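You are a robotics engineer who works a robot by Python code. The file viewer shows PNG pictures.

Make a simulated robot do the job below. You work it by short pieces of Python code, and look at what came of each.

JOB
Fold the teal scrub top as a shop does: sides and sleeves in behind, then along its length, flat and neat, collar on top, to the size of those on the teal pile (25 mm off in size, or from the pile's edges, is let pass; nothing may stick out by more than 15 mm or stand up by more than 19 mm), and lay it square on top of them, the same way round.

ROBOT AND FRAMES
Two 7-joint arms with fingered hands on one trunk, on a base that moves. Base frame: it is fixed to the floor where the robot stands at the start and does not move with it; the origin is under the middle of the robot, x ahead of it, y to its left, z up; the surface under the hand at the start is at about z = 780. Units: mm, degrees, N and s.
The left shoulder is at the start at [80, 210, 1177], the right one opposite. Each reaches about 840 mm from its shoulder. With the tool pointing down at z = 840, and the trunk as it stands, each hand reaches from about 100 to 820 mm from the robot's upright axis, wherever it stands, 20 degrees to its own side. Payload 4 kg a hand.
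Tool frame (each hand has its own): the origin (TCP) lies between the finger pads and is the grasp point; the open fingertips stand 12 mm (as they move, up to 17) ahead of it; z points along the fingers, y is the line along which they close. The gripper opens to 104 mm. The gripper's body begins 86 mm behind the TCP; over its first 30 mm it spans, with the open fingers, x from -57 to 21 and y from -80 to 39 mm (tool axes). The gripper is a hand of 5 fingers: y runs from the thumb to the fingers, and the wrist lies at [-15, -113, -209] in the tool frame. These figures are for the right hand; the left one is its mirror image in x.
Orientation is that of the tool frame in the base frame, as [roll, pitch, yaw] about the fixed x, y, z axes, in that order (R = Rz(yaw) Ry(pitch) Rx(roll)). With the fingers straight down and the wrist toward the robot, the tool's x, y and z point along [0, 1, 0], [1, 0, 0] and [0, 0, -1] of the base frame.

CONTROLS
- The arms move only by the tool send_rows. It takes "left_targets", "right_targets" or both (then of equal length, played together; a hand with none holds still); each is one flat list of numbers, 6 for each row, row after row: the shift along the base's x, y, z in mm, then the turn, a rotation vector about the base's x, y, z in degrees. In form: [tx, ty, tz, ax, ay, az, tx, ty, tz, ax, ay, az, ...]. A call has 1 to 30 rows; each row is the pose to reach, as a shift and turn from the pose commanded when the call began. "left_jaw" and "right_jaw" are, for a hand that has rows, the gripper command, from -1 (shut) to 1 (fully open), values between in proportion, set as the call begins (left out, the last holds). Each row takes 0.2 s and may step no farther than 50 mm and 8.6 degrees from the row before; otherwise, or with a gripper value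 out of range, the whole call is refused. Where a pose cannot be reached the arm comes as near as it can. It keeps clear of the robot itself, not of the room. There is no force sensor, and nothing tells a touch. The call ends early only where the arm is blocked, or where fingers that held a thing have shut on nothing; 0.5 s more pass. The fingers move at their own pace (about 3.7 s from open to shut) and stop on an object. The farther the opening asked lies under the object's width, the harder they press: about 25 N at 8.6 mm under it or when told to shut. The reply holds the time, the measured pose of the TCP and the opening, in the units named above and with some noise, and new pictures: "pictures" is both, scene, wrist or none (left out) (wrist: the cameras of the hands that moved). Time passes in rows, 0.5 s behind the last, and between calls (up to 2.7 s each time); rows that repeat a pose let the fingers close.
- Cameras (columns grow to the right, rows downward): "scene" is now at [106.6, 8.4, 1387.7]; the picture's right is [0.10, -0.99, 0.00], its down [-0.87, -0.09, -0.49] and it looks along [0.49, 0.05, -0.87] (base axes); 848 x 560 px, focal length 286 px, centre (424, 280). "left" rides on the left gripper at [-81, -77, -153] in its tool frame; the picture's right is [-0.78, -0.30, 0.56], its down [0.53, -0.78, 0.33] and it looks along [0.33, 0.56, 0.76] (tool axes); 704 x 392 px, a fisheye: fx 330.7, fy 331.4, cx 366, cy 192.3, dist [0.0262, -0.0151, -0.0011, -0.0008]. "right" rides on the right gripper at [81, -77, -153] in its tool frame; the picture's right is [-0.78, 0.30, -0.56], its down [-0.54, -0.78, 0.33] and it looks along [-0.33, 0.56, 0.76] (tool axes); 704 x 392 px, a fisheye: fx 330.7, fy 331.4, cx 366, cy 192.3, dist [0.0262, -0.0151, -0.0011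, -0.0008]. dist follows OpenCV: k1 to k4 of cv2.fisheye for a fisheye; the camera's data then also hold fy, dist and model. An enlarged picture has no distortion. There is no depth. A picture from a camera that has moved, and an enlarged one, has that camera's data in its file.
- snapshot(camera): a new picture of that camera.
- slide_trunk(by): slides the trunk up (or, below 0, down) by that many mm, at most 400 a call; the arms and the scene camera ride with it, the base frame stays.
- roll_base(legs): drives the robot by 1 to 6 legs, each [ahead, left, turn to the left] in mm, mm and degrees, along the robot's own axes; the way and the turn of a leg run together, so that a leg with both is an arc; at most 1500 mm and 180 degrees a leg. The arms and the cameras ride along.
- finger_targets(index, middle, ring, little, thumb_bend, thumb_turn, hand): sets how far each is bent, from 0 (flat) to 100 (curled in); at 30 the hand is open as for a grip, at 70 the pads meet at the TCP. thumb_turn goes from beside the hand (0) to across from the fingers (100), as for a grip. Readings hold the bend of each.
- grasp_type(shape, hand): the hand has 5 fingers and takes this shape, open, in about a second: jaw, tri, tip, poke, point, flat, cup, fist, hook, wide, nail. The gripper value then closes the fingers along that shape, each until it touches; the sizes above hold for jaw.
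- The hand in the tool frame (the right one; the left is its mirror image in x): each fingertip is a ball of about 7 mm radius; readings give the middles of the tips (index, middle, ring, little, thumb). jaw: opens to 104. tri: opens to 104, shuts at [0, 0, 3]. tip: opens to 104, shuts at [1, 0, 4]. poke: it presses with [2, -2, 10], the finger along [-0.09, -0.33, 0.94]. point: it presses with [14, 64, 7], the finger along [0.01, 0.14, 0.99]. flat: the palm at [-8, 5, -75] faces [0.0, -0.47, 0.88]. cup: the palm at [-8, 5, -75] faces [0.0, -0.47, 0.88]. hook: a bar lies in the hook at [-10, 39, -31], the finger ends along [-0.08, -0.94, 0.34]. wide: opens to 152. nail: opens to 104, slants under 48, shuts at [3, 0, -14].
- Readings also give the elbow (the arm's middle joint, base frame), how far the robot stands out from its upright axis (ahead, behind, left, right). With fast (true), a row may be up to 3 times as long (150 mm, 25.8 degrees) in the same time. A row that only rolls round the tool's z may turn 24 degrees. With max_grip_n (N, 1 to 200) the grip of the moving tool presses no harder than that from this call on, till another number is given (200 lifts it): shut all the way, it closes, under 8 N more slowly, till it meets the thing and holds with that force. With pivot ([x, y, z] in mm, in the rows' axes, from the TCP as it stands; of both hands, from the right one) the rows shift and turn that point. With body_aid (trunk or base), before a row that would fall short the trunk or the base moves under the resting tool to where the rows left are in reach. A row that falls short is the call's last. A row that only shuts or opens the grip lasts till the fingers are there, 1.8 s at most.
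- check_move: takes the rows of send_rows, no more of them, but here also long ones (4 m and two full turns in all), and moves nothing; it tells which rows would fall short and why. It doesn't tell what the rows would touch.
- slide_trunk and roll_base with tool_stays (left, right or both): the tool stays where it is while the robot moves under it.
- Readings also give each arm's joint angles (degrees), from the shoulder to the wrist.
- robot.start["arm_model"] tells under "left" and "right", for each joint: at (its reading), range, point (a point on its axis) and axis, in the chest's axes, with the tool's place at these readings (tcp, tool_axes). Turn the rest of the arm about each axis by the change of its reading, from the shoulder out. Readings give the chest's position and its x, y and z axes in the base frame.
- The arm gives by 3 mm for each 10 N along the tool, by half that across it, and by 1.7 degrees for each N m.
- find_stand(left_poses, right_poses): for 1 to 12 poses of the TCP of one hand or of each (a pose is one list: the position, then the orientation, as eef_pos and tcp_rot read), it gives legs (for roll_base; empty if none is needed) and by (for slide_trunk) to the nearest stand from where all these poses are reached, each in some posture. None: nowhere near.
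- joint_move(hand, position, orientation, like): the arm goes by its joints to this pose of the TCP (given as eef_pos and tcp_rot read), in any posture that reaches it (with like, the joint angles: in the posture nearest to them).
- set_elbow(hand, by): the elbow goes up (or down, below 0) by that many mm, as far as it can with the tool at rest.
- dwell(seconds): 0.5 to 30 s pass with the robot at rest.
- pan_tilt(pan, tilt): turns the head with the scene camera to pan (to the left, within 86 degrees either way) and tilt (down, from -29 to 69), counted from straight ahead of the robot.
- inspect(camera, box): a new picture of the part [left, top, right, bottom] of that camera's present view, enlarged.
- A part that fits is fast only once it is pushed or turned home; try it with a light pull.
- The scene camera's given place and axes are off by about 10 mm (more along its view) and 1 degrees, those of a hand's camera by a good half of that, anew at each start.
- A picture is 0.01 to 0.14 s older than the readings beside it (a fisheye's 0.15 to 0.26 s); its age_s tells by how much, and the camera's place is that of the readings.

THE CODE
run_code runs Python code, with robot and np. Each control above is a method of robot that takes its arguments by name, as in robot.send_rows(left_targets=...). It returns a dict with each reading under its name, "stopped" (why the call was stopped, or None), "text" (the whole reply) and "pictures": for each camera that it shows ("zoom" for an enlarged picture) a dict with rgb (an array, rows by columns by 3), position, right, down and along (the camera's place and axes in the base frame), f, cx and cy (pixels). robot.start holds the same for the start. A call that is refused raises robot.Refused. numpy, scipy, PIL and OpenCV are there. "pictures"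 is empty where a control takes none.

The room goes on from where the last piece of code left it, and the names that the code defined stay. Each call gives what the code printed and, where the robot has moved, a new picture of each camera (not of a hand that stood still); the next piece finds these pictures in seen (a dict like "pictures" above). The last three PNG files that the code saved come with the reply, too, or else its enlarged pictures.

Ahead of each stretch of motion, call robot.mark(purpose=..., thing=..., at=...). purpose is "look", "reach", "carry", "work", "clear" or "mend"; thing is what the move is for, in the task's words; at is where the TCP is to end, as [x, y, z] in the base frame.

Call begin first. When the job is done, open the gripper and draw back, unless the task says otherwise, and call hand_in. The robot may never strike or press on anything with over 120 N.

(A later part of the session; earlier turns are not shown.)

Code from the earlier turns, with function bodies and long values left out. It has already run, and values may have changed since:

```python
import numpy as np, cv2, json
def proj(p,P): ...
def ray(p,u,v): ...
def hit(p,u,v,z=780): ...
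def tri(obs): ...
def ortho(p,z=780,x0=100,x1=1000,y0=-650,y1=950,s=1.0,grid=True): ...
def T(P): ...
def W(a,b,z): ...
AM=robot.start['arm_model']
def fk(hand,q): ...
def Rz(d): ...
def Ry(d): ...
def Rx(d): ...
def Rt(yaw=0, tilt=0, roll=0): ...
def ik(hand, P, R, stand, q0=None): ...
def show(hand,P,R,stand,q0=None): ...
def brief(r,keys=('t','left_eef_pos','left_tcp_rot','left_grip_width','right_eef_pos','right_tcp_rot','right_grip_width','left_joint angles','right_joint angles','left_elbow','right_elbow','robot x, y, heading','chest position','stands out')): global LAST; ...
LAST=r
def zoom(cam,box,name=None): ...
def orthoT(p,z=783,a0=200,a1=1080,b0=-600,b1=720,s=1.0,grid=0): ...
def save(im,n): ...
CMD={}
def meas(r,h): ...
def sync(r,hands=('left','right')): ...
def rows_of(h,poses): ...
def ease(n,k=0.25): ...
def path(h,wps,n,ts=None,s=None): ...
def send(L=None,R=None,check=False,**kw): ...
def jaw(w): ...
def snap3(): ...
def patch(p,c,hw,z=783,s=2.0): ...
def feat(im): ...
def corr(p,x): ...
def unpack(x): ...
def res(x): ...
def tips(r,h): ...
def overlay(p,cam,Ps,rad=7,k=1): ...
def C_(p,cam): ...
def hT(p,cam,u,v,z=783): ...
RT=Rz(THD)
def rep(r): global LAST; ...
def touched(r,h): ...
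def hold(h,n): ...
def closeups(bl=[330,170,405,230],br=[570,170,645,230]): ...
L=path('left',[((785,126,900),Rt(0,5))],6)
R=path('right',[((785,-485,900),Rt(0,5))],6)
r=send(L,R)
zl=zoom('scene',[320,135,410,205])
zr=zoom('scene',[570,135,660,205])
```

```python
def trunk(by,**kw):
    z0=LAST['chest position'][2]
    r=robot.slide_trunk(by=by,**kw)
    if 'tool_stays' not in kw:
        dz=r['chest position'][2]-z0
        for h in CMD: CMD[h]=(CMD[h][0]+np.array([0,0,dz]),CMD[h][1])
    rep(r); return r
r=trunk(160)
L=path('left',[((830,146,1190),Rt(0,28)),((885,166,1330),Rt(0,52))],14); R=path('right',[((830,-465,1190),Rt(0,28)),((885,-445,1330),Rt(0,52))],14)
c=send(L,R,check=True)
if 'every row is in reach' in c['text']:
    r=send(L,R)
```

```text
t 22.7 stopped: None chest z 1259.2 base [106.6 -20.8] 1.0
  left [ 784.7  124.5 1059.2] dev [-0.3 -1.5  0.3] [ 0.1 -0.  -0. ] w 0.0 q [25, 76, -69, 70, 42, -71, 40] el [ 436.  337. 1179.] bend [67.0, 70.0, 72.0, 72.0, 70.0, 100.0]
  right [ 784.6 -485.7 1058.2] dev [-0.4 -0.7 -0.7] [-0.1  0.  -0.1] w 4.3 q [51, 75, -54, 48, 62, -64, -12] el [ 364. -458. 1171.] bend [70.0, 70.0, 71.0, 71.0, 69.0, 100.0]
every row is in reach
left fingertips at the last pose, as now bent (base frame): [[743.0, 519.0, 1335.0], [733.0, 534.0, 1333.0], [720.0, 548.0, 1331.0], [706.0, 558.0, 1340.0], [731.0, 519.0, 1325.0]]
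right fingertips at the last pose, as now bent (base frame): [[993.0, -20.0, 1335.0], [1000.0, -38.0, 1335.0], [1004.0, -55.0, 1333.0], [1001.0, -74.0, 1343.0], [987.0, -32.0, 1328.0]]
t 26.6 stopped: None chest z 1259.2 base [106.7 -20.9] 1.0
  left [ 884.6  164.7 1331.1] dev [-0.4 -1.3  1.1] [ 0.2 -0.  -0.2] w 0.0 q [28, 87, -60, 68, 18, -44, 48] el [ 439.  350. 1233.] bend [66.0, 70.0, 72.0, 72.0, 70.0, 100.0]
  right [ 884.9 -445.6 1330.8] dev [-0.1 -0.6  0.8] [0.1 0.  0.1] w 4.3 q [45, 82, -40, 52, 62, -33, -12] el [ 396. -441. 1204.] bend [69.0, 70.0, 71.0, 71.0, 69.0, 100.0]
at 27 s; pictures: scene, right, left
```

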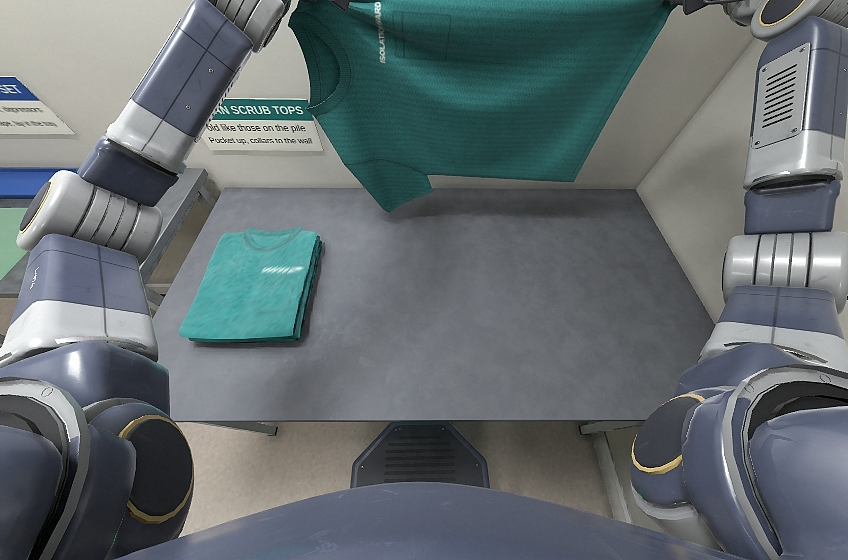

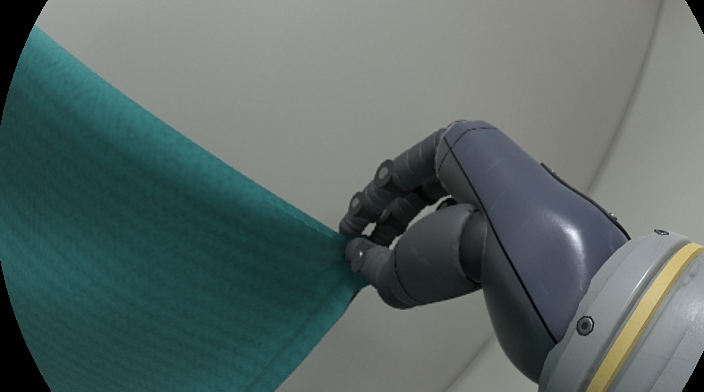

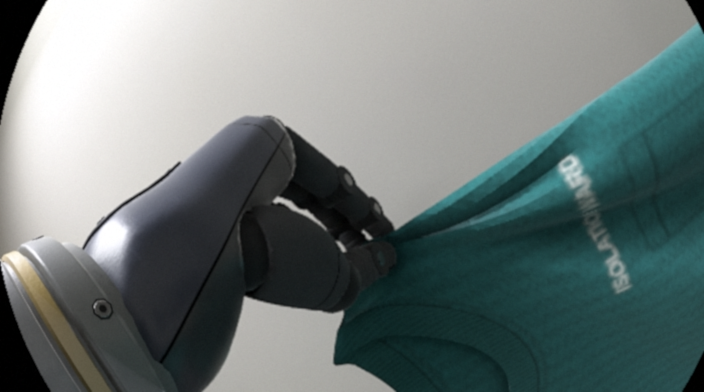

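```python
def hA(p,cam,u,v,a):
    q=C_(p,cam); d=RT.T@ray(q,u,v); o=RT.T@q['position']; return (o+d*(a-o[0])/d[0]).round(1)
s=seen['scene']
for a in (860,890,920): print(a,hA(s,'scene',388,212,a),hA(s,'scene',574,182,a),hA(s,'scene',429,175,a),hA(s,'scene',309,108,a))
zoom('scene',[270,0,690,240],'c3')
for a0 in (106,70,40):
    st=(a0,-21,0,1259); q=LAST['left_joint angles']; q2=LAST['right_joint angles']
    print(st)
    for (a,z,t) in [(620,1060,25),(480,920,10),(370,800,0)]:
        q=show('left',(a,166,z),Rt(0,t),st,q); q2=show('right',(a,-445,z),Rt(0,t),st,q2)
L=path('left',[((620,166,1060),Rt(0,25)),((370,166,800),Rt(0,0))],24); R=path('right',[((620,-445,1060),Rt(0,25)),((370,-445,800),Rt(0,0))],24)
c=send(L,R,check=True)
```

```text
860 [860.   82.9 842.9] [ 860.  -438.5  959.1] [860.  -39.9 978.6] [ 860.   224.1 1148.4]
890 [890.   87.7 813.5] [ 890.  -457.9  935.1] [890.  -40.8 955.6] [ 890.   235.5 1133.2]
920 [920.   92.6 784.1] [ 920.  -477.2  911.1] [920.  -41.7 932.5] [ 920.   246.9 1118. ]
(106, -21, 0, 1259)
left (620, 166, 1060) err 0.0 [ 63.  64. -91. 123.  14. -69.  62.] elbow [ 289.  436. 1126.]
right (620, -445, 1060) err 0.0 [ 86.  44. -59. 103.  53. -60. -10.] elbow [ 180. -431. 1034.]
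left (480, 166, 920) err 0.0 [  82.   60. -130.  131.   -4.  -67.   75.] elbow [ 207.  454. 1120.]
right (480, -445, 920) err 0.0 [105.   9. -52. 110.  42. -82. -44.] elbow [ 159. -261.  961.]
left (370, 166, 800) err 39.8 [  84.   55. -145.  121.    1.  -64.   75.] elbow [ 198.  444. 1102.]
right (370, -445, 800) err 0.0 [105.  -8. -29. 102.  32. -86. -77.] elbow [ 190. -170.  965.]
(70, -21, 0, 1259)
left (620, 166, 1060) err 0.0 [ 58.  63. -87. 115.  16. -67.  58.] elbow [ 272.  425. 1122.]
right (620, -445, 1060) err 0.0 [ 79.  47. -57.  97.  52. -57.  -7.] elbow [ 172. -442. 1046.]
left (480, 166, 920) err 0.0 [  78.   57. -122.  125.    3.  -65.   69.] elbow [ 186.  444. 1106.]
right (480, -445, 920) err 0.0 [105.  19. -64. 106.  44. -73. -33.] elbow [ 108. -311.  972.]
left (370, 166, 800) err 18.2 [  86.   54. -145.  118.   -5.  -60.   76.] elbow [ 153.  440. 1095.]
right (370, -445, 800) err 0.0 [105.  -6. -37. 100.  31. -81. -69.] elbow [ 148. -183.  962.]
(40, -21, 0, 1259)
left (620, 166, 1060) err 0.0 [ 54.  63. -84. 109.  17. -64.  56.] elbow [ 258.  415. 1121.]
right (620, -445, 1060) err 0.0 [ 73.  50. -56.  91.  51. -54.  -6.] elbow [ 166. -448. 1057.]
left (480, 166, 920) err 0.0 [  74.   55. -115.  120.    7.  -65.   64.] elbow [ 170.  434. 1095.]
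right (480, -445, 920) err 0.0 [101.  28. -70. 101.  46. -66. -24.] elbow [  73. -359.  990.]
left (370, 166, 800) err 0.0 [  86.   53. -145.  115.   -9.  -57.   78.] elbow [ 121.  437. 1090.]
right (370, -445, 800) err 0.0 [105.  -3. -45.  97.  31. -77. -63.] elbow [ 111. -201.  960.]
every row is in reach
left fingertips at the last pose, as now bent (base frame): [[276.0, 303.0, 796.0], [266.0, 317.0, 797.0], [253.0, 331.0, 801.0], [249.0, 345.0, 813.0], [261.0, 301.0, 799.0]]
right fingertips at the last pose, as now bent (base frame): [[526.0, -237.0, 797.0], [534.0, -254.0, 798.0], [538.0, -271.0, 800.0], [545.0, -285.0, 814.0], [519.0, -249.0, 801.0]]
at 27 s; pictures: scene, c3.png
```

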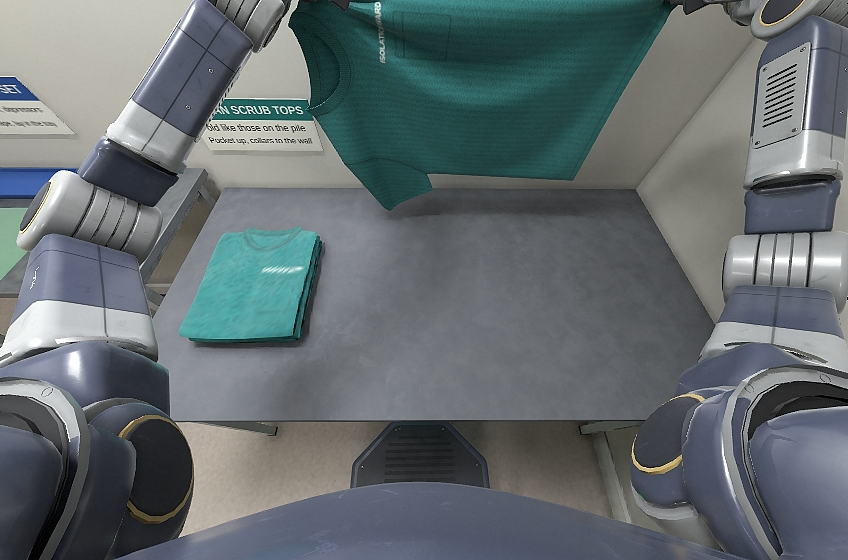

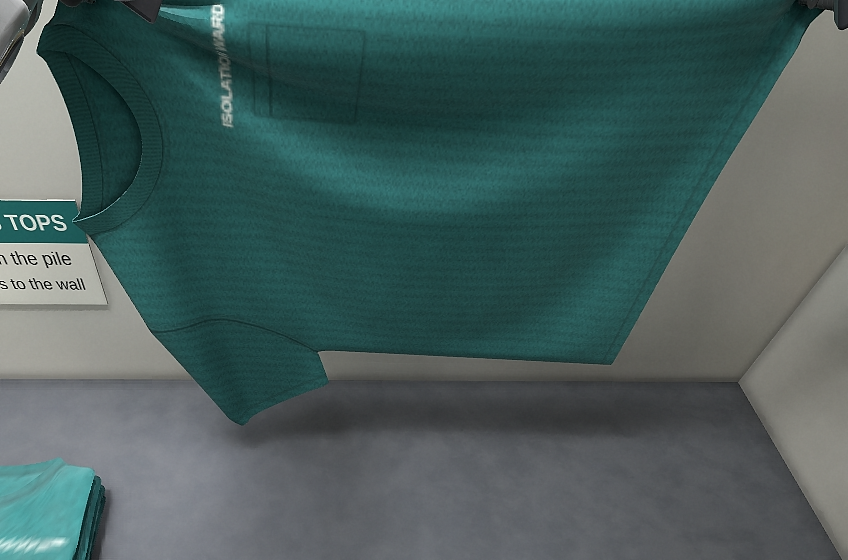

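```python
robot.mark(purpose='work',thing='teal scrub top: lay it face down with the first side folded in',at=W(355,-446,800).round(0).tolist())
wp=[(878,1303,50),(800,1238,43),(700,1145,33),(600,1045,23)]
L=path('left',[((a,167,z),Rt(0,t)) for a,z,t in wp],18); R=path('right',[((a,-446,z),Rt(0,t)) for a,z,t in wp],18)
r=send(L,R)
```

```text
t 31.6 stopped: None chest z 1260.0 base [106.7 -20.9] 1.0
  left [ 598.9  166.  1046.2] dev [-1.1 -1.   1.2] [-0.1 -0.2  0.1] w 0.0 q [65, 52, -90, 126, 10, -73, 53] el [ 264.  416. 1076.] bend [66.0, 70.0, 72.0, 72.0, 70.0, 100.0]
  right [ 598.9 -446.  1046.1] dev [-1.1 -0.   1.1] [-0.  -0.2 -0.1] w 4.3 q [92, 39, -59, 107, 54, -64, -14] el [ 170. -408. 1020.] bend [69.0, 70.0, 71.0, 71.0, 69.0, 100.0]
at 32 s; pictures: scene, right, left
```

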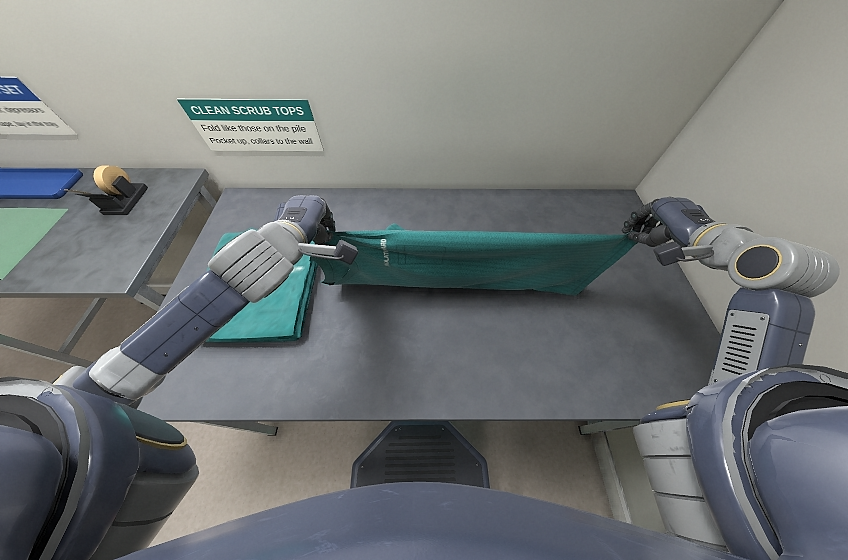

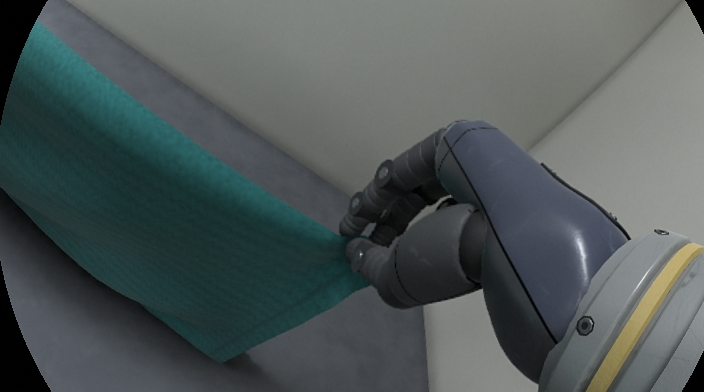

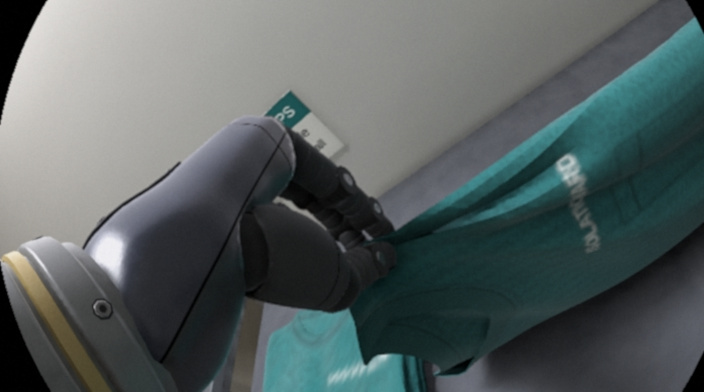

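```python
s=seen['scene']; print(hT(s,'scene',394,224,780),hT(s,'scene',573,294,790))
wp=[(480,928,14),(362,822,8)]
L=path('left',[((a,167,z),Rt(0,t)) for a,z,t in wp],14); R=path('right',[((a,-446,z),Rt(0,t)) for a,z,t in wp],14)
c=send(L,R,check=True)
if 'every row is in reach' in c['text']:
    r=send(L,R)
    s=snap3()['scene']; save(orthoT(C_(s,'scene'),z=780,a0=250,a1=1050,b0=-560,b1=620,s=1.2,grid=50),'o1')
```

```text
[870.3  70.5 780. ] [ 602.4 -440.9  790. ]
every row is in reach
left fingertips at the last pose, as now bent (base frame): [[268.0, 300.0, 819.0], [259.0, 315.0, 820.0], [245.0, 328.0, 823.0], [239.0, 342.0, 835.0], [253.0, 299.0, 820.0]]
right fingertips at the last pose, as now bent (base frame): [[520.0, -241.0, 820.0], [527.0, -258.0, 821.0], [531.0, -276.0, 822.0], [537.0, -290.0, 836.0], [513.0, -253.0, 822.0]]
t 37.9 stopped: None chest z 1259.9 base [106.6 -20.8] 1.0
  left [360.7 166.  823.8] dev [-1.3 -1.   1.8] [ 0.2  0.1 -0.2] w 0.0 q [12, -54, -5, 124, 10, -26, -19] el [ -66.  139. 1102.] bend [66.0, 70.0, 72.0, 72.0, 70.0, 100.0]
  right [ 360.6 -446.9  823.2] dev [-1.4 -0.9  1.2] [-0.  -0.3 -0.1] w 4.3 q [89, -8, -4, 104, 44, -90, -82] el [ 188. -165.  966.] bend [69.0, 70.0, 71.0, 71.0, 69.0, 100.0]
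at 38 s; pictures: scene, right, left, o1.png
```

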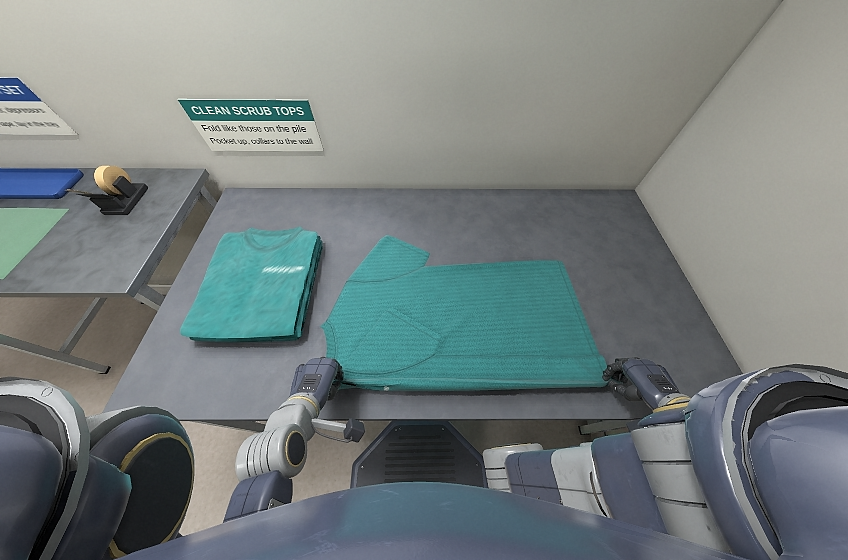

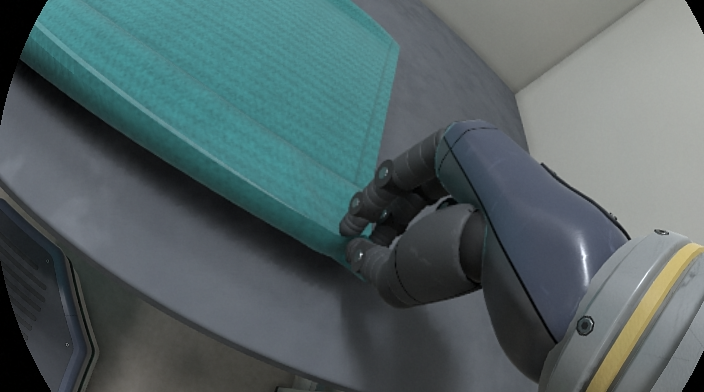

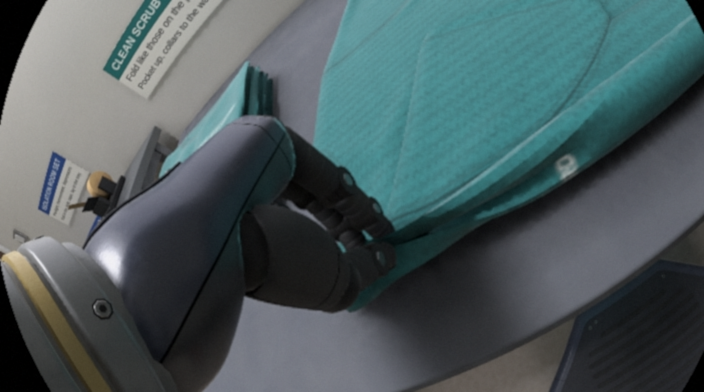

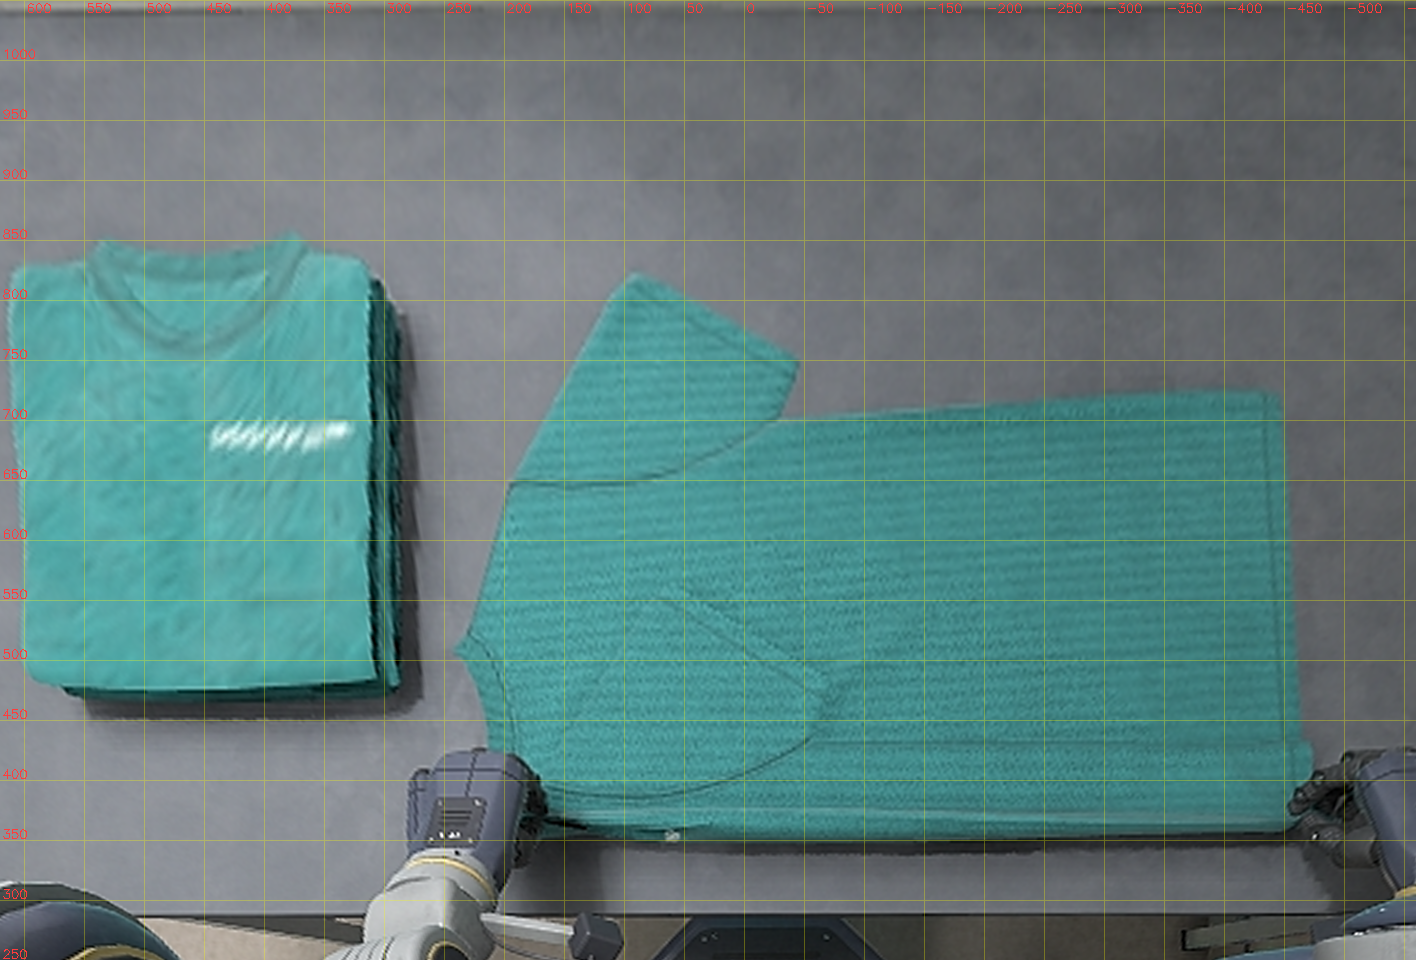

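```python
za=zoom('scene',[300,290,460,400],'c1'); zb=zoom('scene',[500,310,660,410],'c3')
zl=zoom('left',[300,90,600,340]); zr=zoom('right',[180,110,430,340])
save(np.hstack([zl['rgb'],zr['rgb']]),'c2')
```

```text
at 38 s; pictures: c1.png, c3.png, c2.png
```

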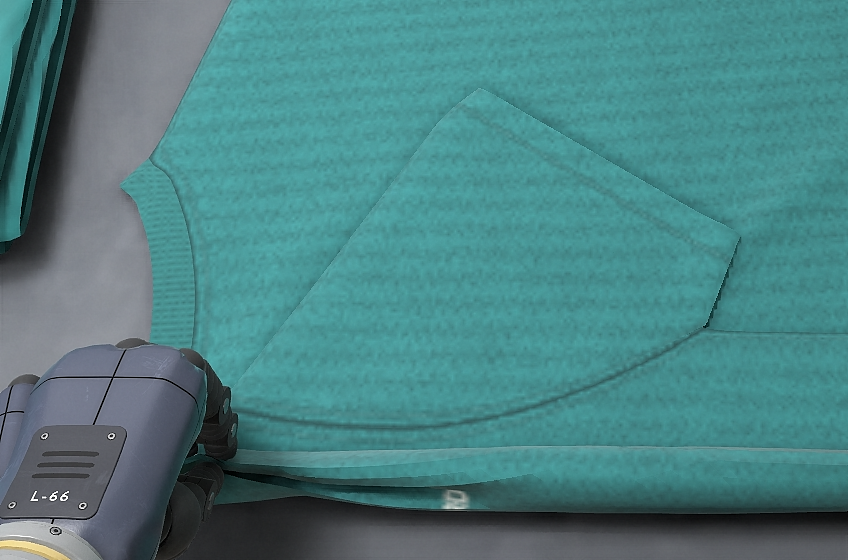

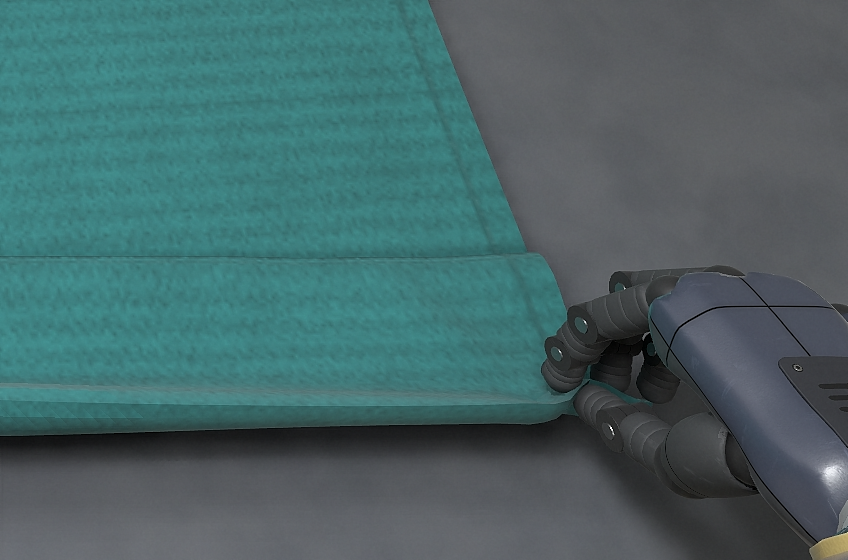

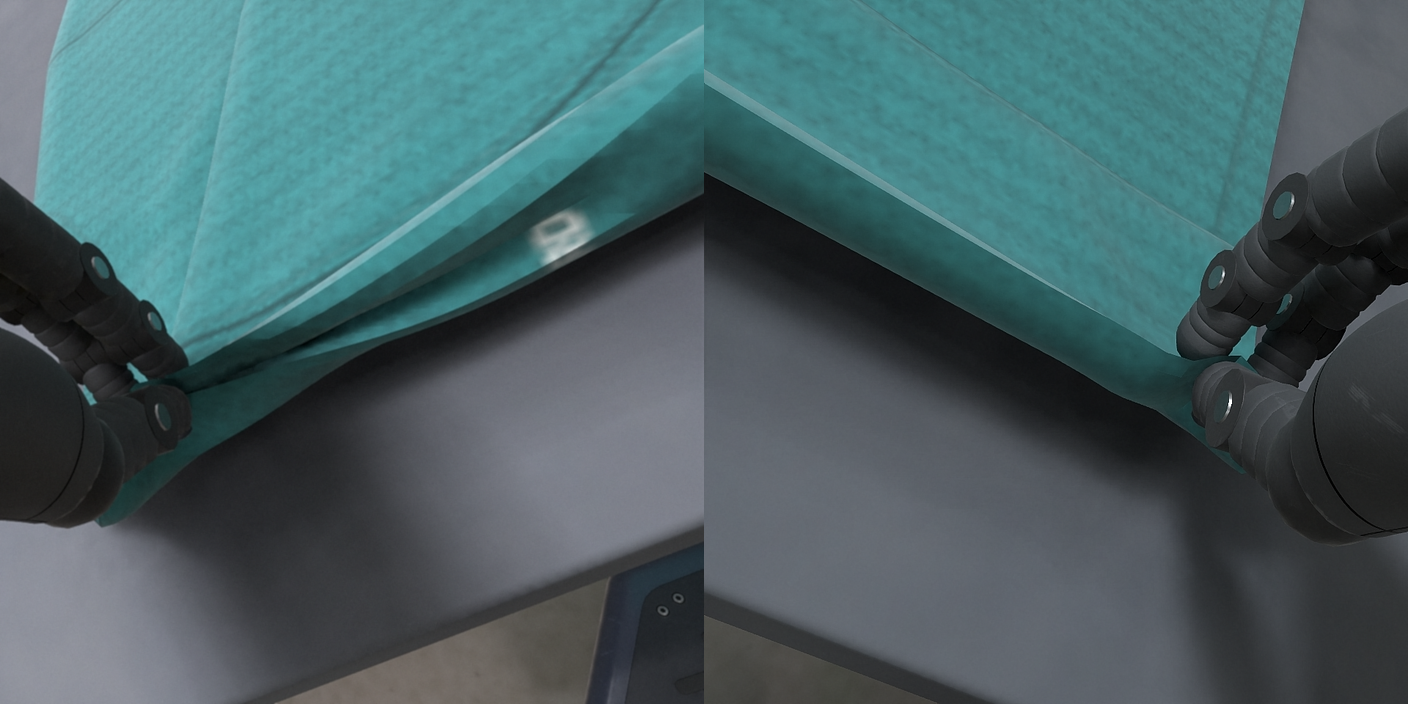

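```python
L=path('left',[((355,167,806),Rt(0,8))],3); R=path('right',[((349,-446,805),Rt(0,8))],3)
r=send(L,R)
robot.mark(purpose='clear',thing='teal scrub top',at=W(350,-440,870).round(0).tolist())
L=path('left',[((345,167,807),Rt(0,6)),((336,167,816),Rt(0,3)),((338,167,865),Rt(0,0))],10,ts=[0,.3,.6,1],s=np.arange(1,11)/10); R=path('right',[((339,-446,806),Rt(0,6)),((330,-446,815),Rt(0,3)),((338,-446,865),Rt(0,0))],10,ts=[0,.3,.6,1],s=np.arange(1,11)/10)
c=send(L,R,check=True)
if 'every row is in reach' in c['text']:
    r=send(L,R,left_jaw=jaw(45),right_jaw=jaw(45))
    s=snap3()['scene']; save(orthoT(C_(s,'scene'),z=780,a0=250,a1=900,b0=-560,b1=320,s=1.6,grid=50),'o1')
```

```text
t 39.4 stopped: None chest z 1259.9 base [106.7 -20.9] 1.0
  left [353.7 166.5 807.4] dev [-1.3 -0.5  1.4] [ 0.2  0.1 -0.2] w 0.0 q [10, -55, -4, 121, 11, -22, -19] el [ -68.  144. 1103.] bend [66.0, 70.0, 72.0, 72.0, 70.0, 100.0]
  right [ 348.5 -446.8  805.7] dev [-0.5 -0.8  0.7] [ 0.1  0.2 -0.1] w 4.3 q [90, -9, -2, 101, 44, -89, -86] el [ 189. -163.  966.] bend [69.0, 70.0, 71.0, 71.0, 69.0, 100.0]
every row is in reach
left fingertips at the last pose, as now bent (base frame): [[246.0, 290.0, 861.0], [237.0, 304.0, 862.0], [224.0, 318.0, 866.0], [219.0, 333.0, 878.0], [231.0, 288.0, 864.0]]
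right fingertips at the last pose, as now bent (base frame): [[497.0, -251.0, 862.0], [505.0, -269.0, 863.0], [509.0, -286.0, 865.0], [517.0, -300.0, 879.0], [491.0, -263.0, 866.0]]
t 41.8 stopped: None chest z 1259.9 base [106.7 -20.9] 1.0
  left [336.8 166.2 866.6] dev [-1.2 -0.8  1.6] [ 0.3 -0.  -0.1] w 45.2 q [16, -57, -7, 136, 4, -43, -17] el [ -69.  120. 1115.] bend [52.0, 53.0, 53.0, 53.0, 53.0, 100.0]
  right [ 337.  -446.5  866.2] dev [-1.  -0.5  1.2] [-0.2 -0.1  0.3] w 45.2 q [86, -4, -3, 113, 37, -100, -73] el [ 187. -185.  963.] bend [52.0, 52.0, 53.0, 53.0, 54.0, 100.0]
at 42 s; pictures: scene, right, left, o1.png
```

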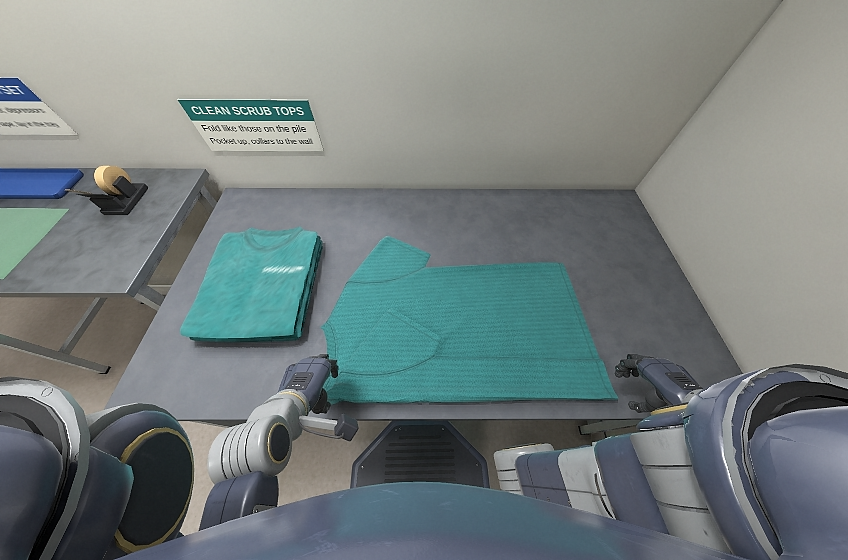

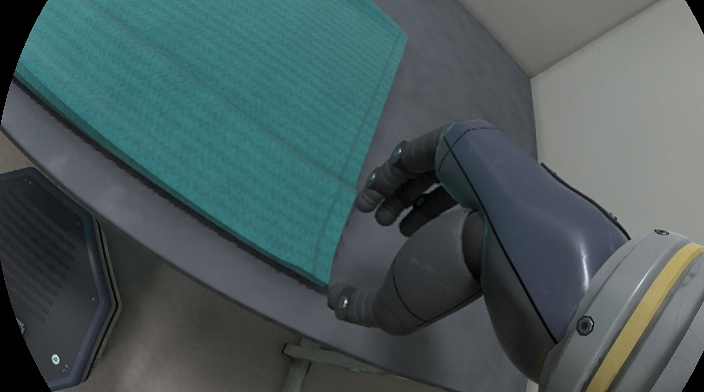

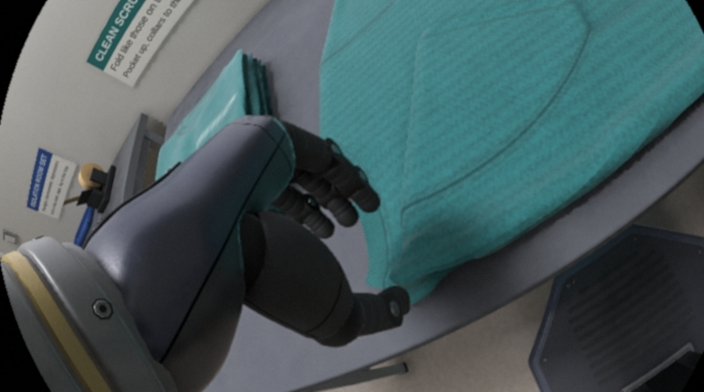

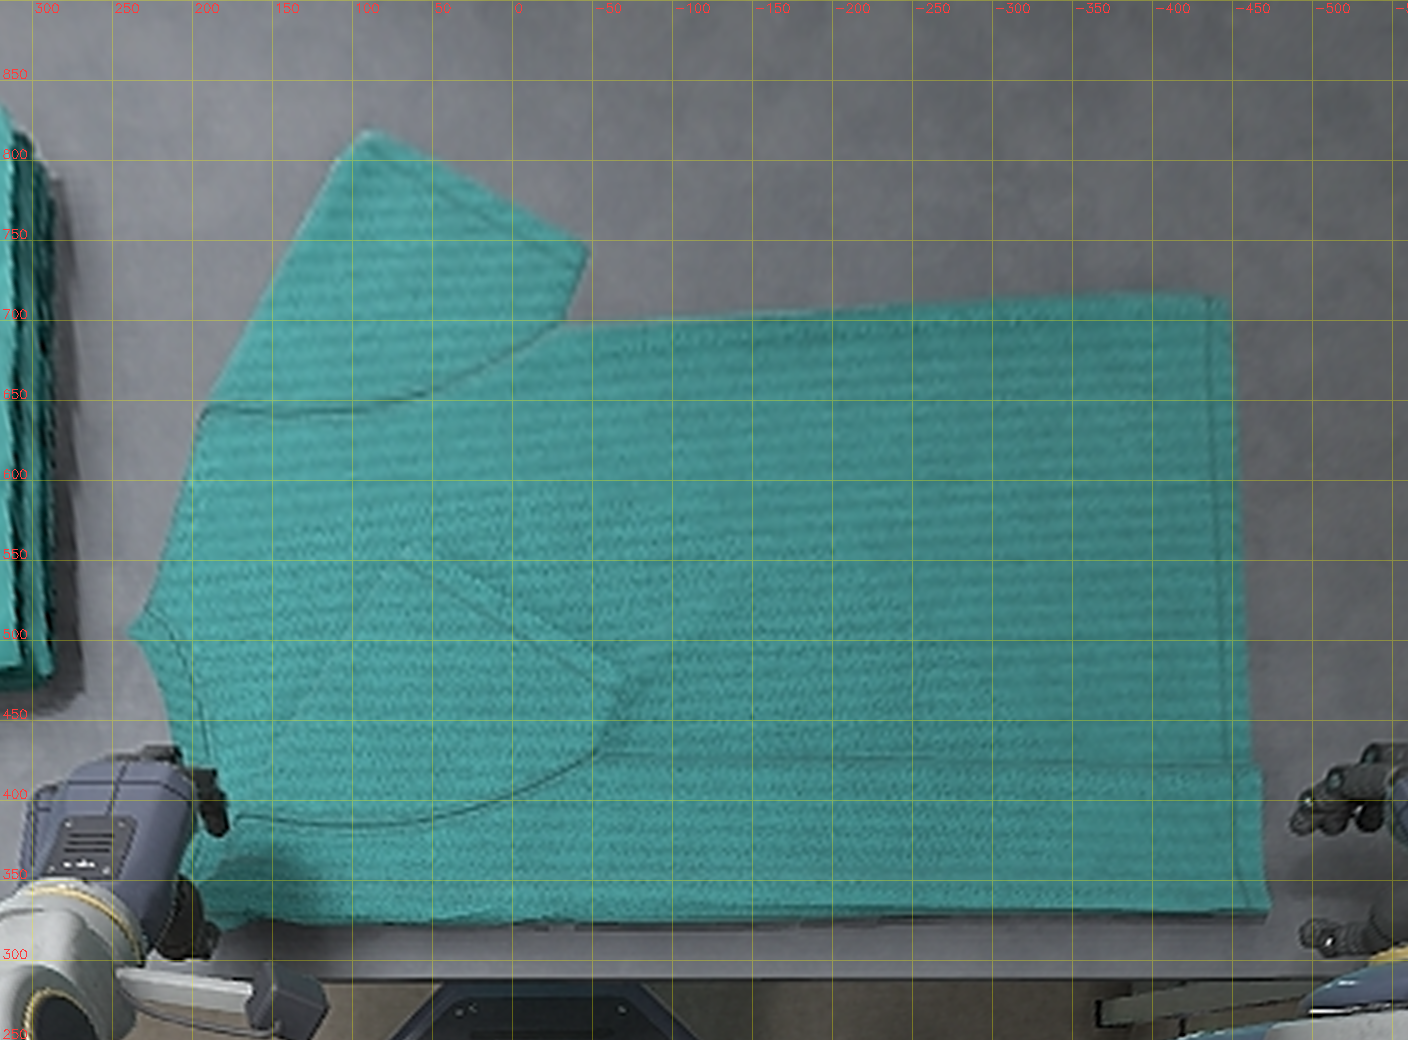

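```python
za=zoom('scene',[305,330,445,420],'c1'); zb=zoom('scene',[480,330,640,420],'c3')
zl=zoom('left',[330,150,530,330]); zr=zoom('right',[180,140,380,320])
save(np.hstack([zl['rgb'],zr['rgb']]),'c2')
```

```text
at 42 s; pictures: c1.png, c3.png, c2.png
```

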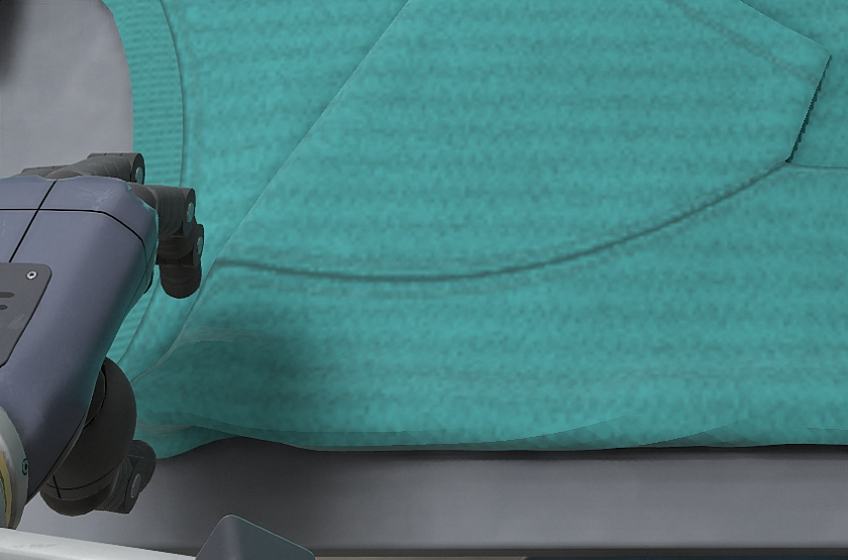

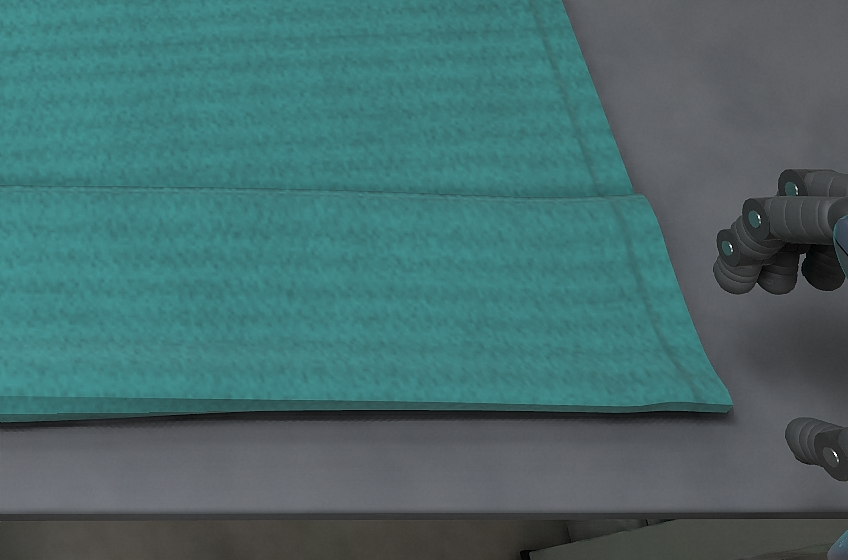

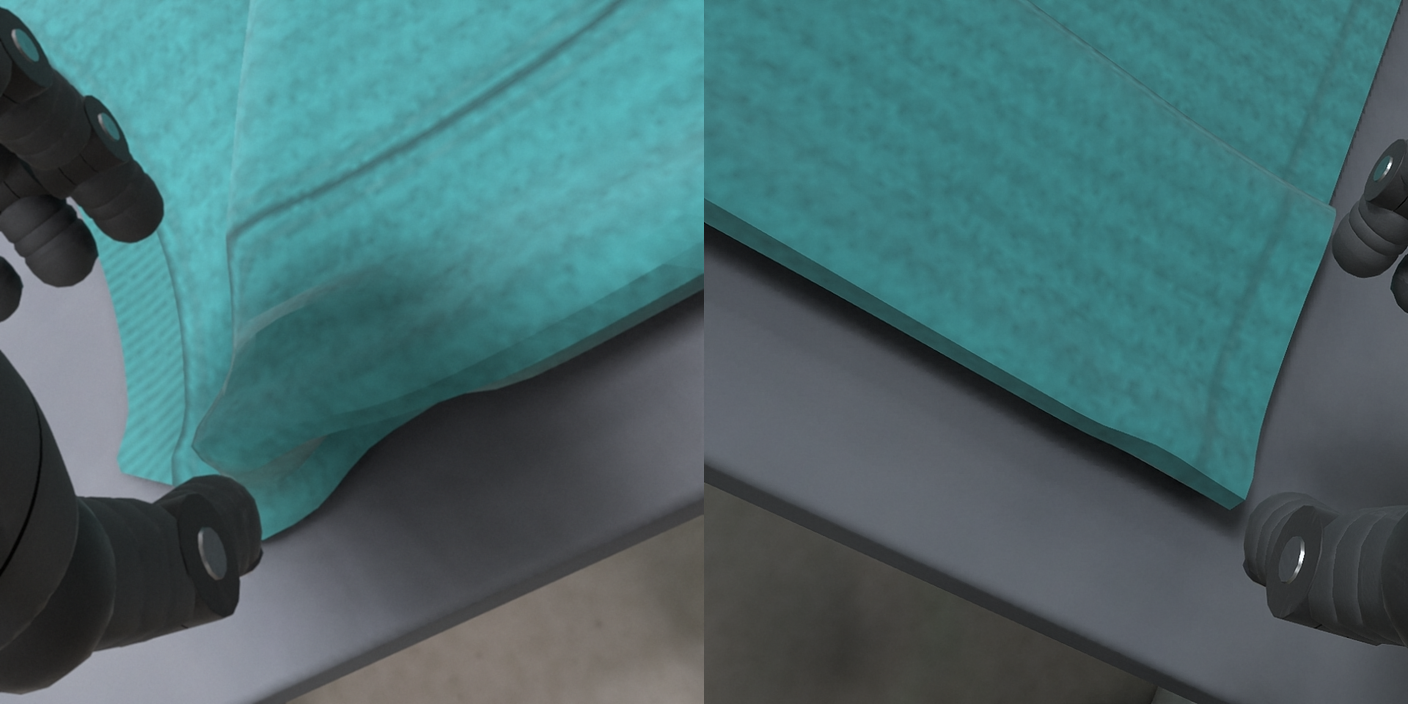

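```python
zf=zoom('scene',[310,225,470,345],'c1')
save(orthoT(C_(zf,'scene'),z=780,a0=430,a1=850,b0=-130,b1=270,s=2,grid=50),'o1')
def iks(hand,P,R,st,n=8):
    out=[]; rg=np.array(AM[hand]['range']); rs=np.random.RandomState(1)
    for q0 in [AM[hand]['at'],LAST[hand+'_joint angles']]+[rs.uniform(rg[:,0],rg[:,1])*0.6 for i in range(n)]:
        q,e,el=ik(hand,P,R,st,q0)
        if e<1: out.append((np.minimum(q-rg[:,0],rg[:,1]-q).min().round(0),q.round(0).astype(int).tolist(),el.round(0).tolist()))
    out.sort(key=lambda t:-t[0]); print(hand,P,st,len(out),out[:2])
for st in [(30,-21,0,1260),(30,-21,0,1400),(50,-21,0,1400)]:
    for yaw,tilt in [(0,0),(0,-20),(-25,-20)]:
        print(yaw,tilt,end=' '); iks('left',(310,60,1000),Rt(yaw,tilt),st,4)
    for yaw,tilt in [(30,0),(30,-20)]:
        print(yaw,tilt,end=' '); iks('right',(310,60,1000),Rt(yaw,tilt),st,4)
```

```text
0 0 left (310, 60, 1000) (30, -21, 0, 1260) 6 [(np.float64(4.0), [13, 103, -116, 143, -130, 89, -43], [386.0, 269.0, 1340.0]), (np.float64(2.0), [25, 70, -105, 143, 32, -113, 110], [356.0, 325.0, 1163.0])]
0 -20 left (310, 60, 1000) (30, -21, 0, 1260) 6 [(np.float64(14.0), [29, 105, -105, 133, -106, 73, -73], [350.0, 345.0, 1344.0]), (np.float64(11.0), [80, -54, -99, 133, -59, -104, -21], [47.0, -44.0, 1080.0])]
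-25 -20 left (310, 60, 1000) (30, -21, 0, 1260) 6 [(np.float64(9.0), [37, 60, -84, 132, 54, -106, 59], [301.0, 361.0, 1109.0]), (np.float64(2.0), [36, 50, -79, 132, 48, -113, 53], [283.0, 338.0, 1067.0])]
30 0 right (310, 60, 1000) (30, -21, 0, 1260) 6 [(np.float64(25.0), [-3, 90, -103, 122, -134, 84, -78], [408.0, -237.0, 1267.0]), (np.float64(15.0), [55, -51, -99, 122, -48, -80, -15], [-42.0, -55.0, 1068.0])]
30 -20 right (310, 60, 1000) (30, -21, 0, 1260) 6 [(np.float64(21.0), [-1, 77, -86, 109, -118, 94, -103], [399.0, -246.0, 1190.0]), (np.float64(9.0), [-4, 63, -75, 108, 51, -106, 69], [373.0, -234.0, 1120.0])]
0 0 left (310, 60, 1000) (30, -21, 0, 1400) 6 [(np.float64(22.0), [-42, -26, -6, 125, -30, -75, 49], [-1.0, 291.0, 1139.0]), (np.float64(22.0), [-47, -26, -3, 125, -30, -76, 51], [7.0, 297.0, 1139.0])]
0 -20 left (310, 60, 1000) (30, -21, 0, 1400) 6 [(np.float64(22.0), [54, 41, -117, 121, 20, -93, 74], [214.0, 364.0, 1182.0]), (np.float64(20.0), [14, -14, -42, 121, -16, -95, 22], [22.0, 180.0, 1112.0])]
-25 -20 left (310, 60, 1000) (30, -21, 0, 1400) 6 [(np.float64(26.0), [55, 46, -117, 121, 27, -83, 51], [221.0, 380.0, 1199.0]), (np.float64(23.0), [35, -18, -54, 121, -12, -92, -12], [12.0, 140.0, 1119.0])]
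30 0 right (310, 60, 1000) (30, -21, 0, 1400) 6 [(np.float64(37.0), [-46, -2, -17, 110, -20, -76, 32], [90.0, -259.0, 1101.0]), (np.float64(37.0), [-55, -2, -8, 110, -20, -76, 32], [91.0, -260.0, 1101.0])]
30 -20 right (310, 60, 1000) (30, -21, 0, 1400) 6 [(np.float64(26.0), [4, 45, -90, 99, 30, -89, 62], [317.0, -266.0, 1188.0]), (np.float64(25.0), [65, -41, -93, 99, -39, -82, -10], [7.0, -61.0, 1174.0])]
0 0 left (310, 60, 1000) (50, -21, 0, 1400) 6 [(np.float64(20.0), [-44, -29, -9, 127, -34, -75, 53], [12.0, 304.0, 1148.0]), (np.float64(20.0), [-48, -29, -7, 127, -33, -76, 55], [21.0, 311.0, 1147.0])]
0 -20 left (310, 60, 1000) (50, -21, 0, 1400) 6 [(np.float64(24.0), [48, -40, -58, 123, -32, -81, -3], [-19.0, 50.0, 1177.0]), (np.float64(22.0), [55, 42, -122, 123, 18, -93, 78], [234.0, 368.0, 1185.0])]
-25 -20 left (310, 60, 1000) (50, -21, 0, 1400) 6 [(np.float64(24.0), [56, 46, -122, 123, 24, -83, 54], [240.0, 384.0, 1202.0]), (np.float64(24.0), [31, -24, -49, 123, -14, -90, -14], [7.0, 135.0, 1130.0])]
30 0 right (310, 60, 1000) (50, -21, 0, 1400) 6 [(np.float64(36.0), [-48, -4, -18, 111, -23, -77, 35], [105.0, -267.0, 1102.0]), (np.float64(36.0), [-57, -4, -10, 111, -22, -77, 36], [108.0, -268.0, 1102.0])]
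30 -20 right (310, 60, 1000) (50, -21, 0, 1400) 6 [(np.float64(26.0), [60, -40, -91, 102, -39, -83, -7], [13.0, -75.0, 1171.0]), (np.float64(25.0), [3, 44, -92, 102, 29, -90, 65], [333.0, -263.0, 1184.0])]
at 42 s; pictures: c1.png, o1.png
```

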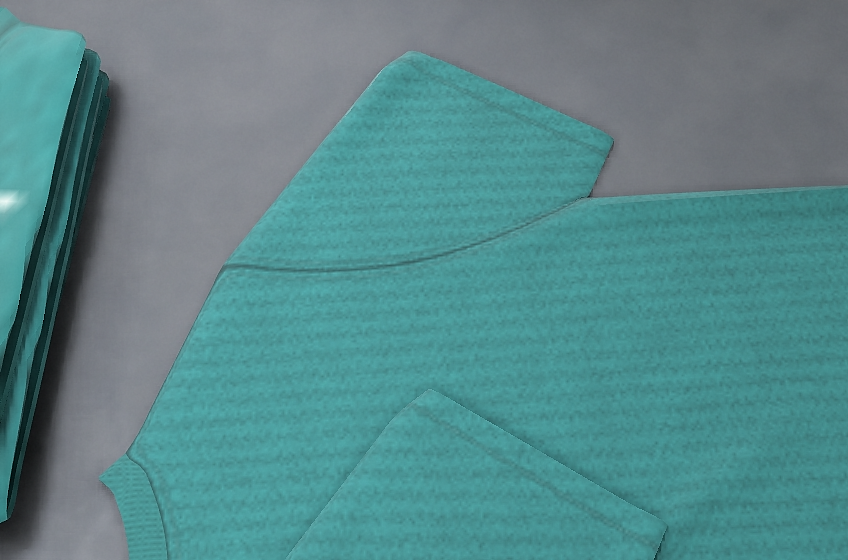

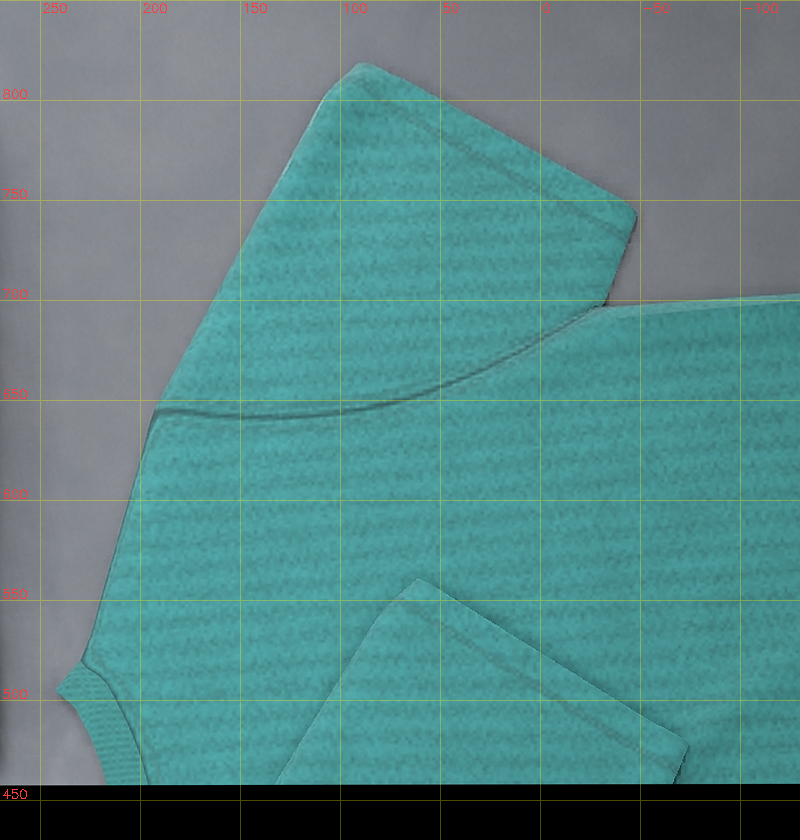

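```python
robot.mark(purpose='mend',thing='teal scrub top: tuck in the first fold, relay its sleeve',at=W(503,55,793).round(0).tolist())
r=trunk(200,tool_stays='both')
sync(r)
L=path('left',[((440,95,858),Rt()),((503,55,806),Rt())],9)
c=send(L,None,check=True)
Lt=path('left',[((503,55,793),Rt()),((440,55,930),Rt(0,-10)),((320,55,990),Rt(0,-20))],25)
c2=send(Lt,None,check=True)
```

```text
t 45.2 stopped: None chest z 1457.6 base [106.7 -20.9] 1.0
  left [337.5 166.5 865.9] dev [-0.5 -0.5  0.9] [ 0.2 -0.  -0.2] w 45.2 q [10, -41, -4, 93, 12, -16, -20] el [ -23.  152. 1244.] bend [52.0, 53.0, 53.0, 53.0, 53.0, 100.0]
  right [ 337.5 -447.3  865.4] dev [-0.5 -1.3  0.4] [-0.2 -0.2  0.2] w 45.2 q [84, -6, 0, 76, 40, -69, -97] el [ 185. -176. 1162.] bend [52.0, 52.0, 53.0, 53.0, 54.0, 100.0]
every row is in reach
left fingertips at the last pose, as now bent (base frame): [[462.0, 269.0, 802.0], [455.0, 284.0, 802.0], [448.0, 299.0, 805.0], [444.0, 313.0, 818.0], [405.0, 248.0, 803.0]]
every row is in reach
left fingertips at the last pose, as now bent (base frame): [[293.0, 190.0, 976.0], [286.0, 206.0, 976.0], [280.0, 221.0, 979.0], [280.0, 237.0, 991.0], [239.0, 171.0, 998.0]]
at 45 s; pictures: scene
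```

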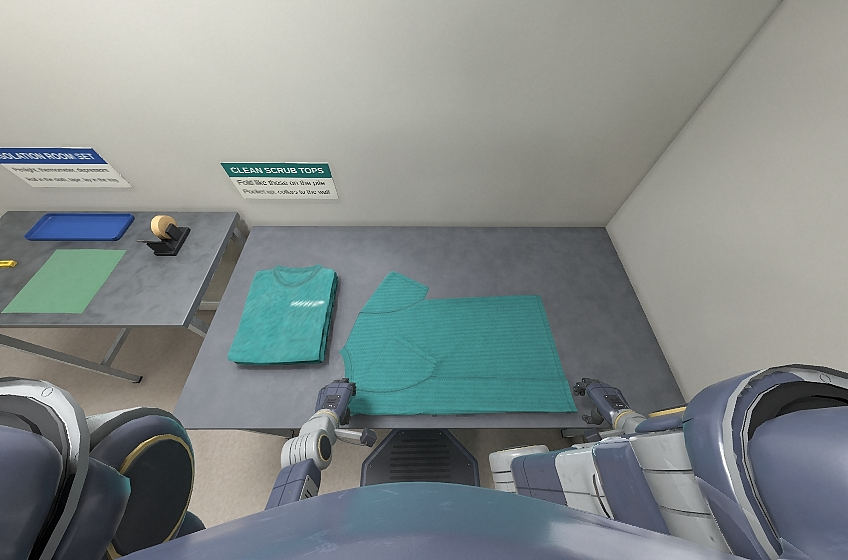

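```python
r=send(L,None)
zl=zoom('left',[250,120,490,360],'c2')
z=zoom('scene',[330,320,450,420],'c1')
save(orthoT(C_(robot.snapshot(camera='left')['pictures']['left'],'left'),z=781,a0=380,a1=720,b0=-150,b1=200,s=2,grid=50),'o1')
```

```text
t 47.6 stopped: None chest z 1460.4 base [106.6 -20.8] 1.0
  left [503.1  54.4 806.4] dev [ 0.1 -0.6  0.4] [-0.2 -0.   0.3] w 45.2 q [74, -20, -68, 58, -37, -17, 18] el [ 138.   90. 1181.] bend [52.0, 53.0, 53.0, 53.0, 53.0, 100.0]
  right [ 337.8 -447.4  865.6] dev [ 0.4 -0.2  0.2] [0.1 0.1 0.1] w 45.2 q [84, -6, 0, 75, 40, -69, -98] el [ 185. -177. 1164.] bend [52.0, 52.0, 53.0, 53.0, 54.0, 100.0]
at 48 s; pictures: scene, left, c2.png, c1.png, o1.png
```

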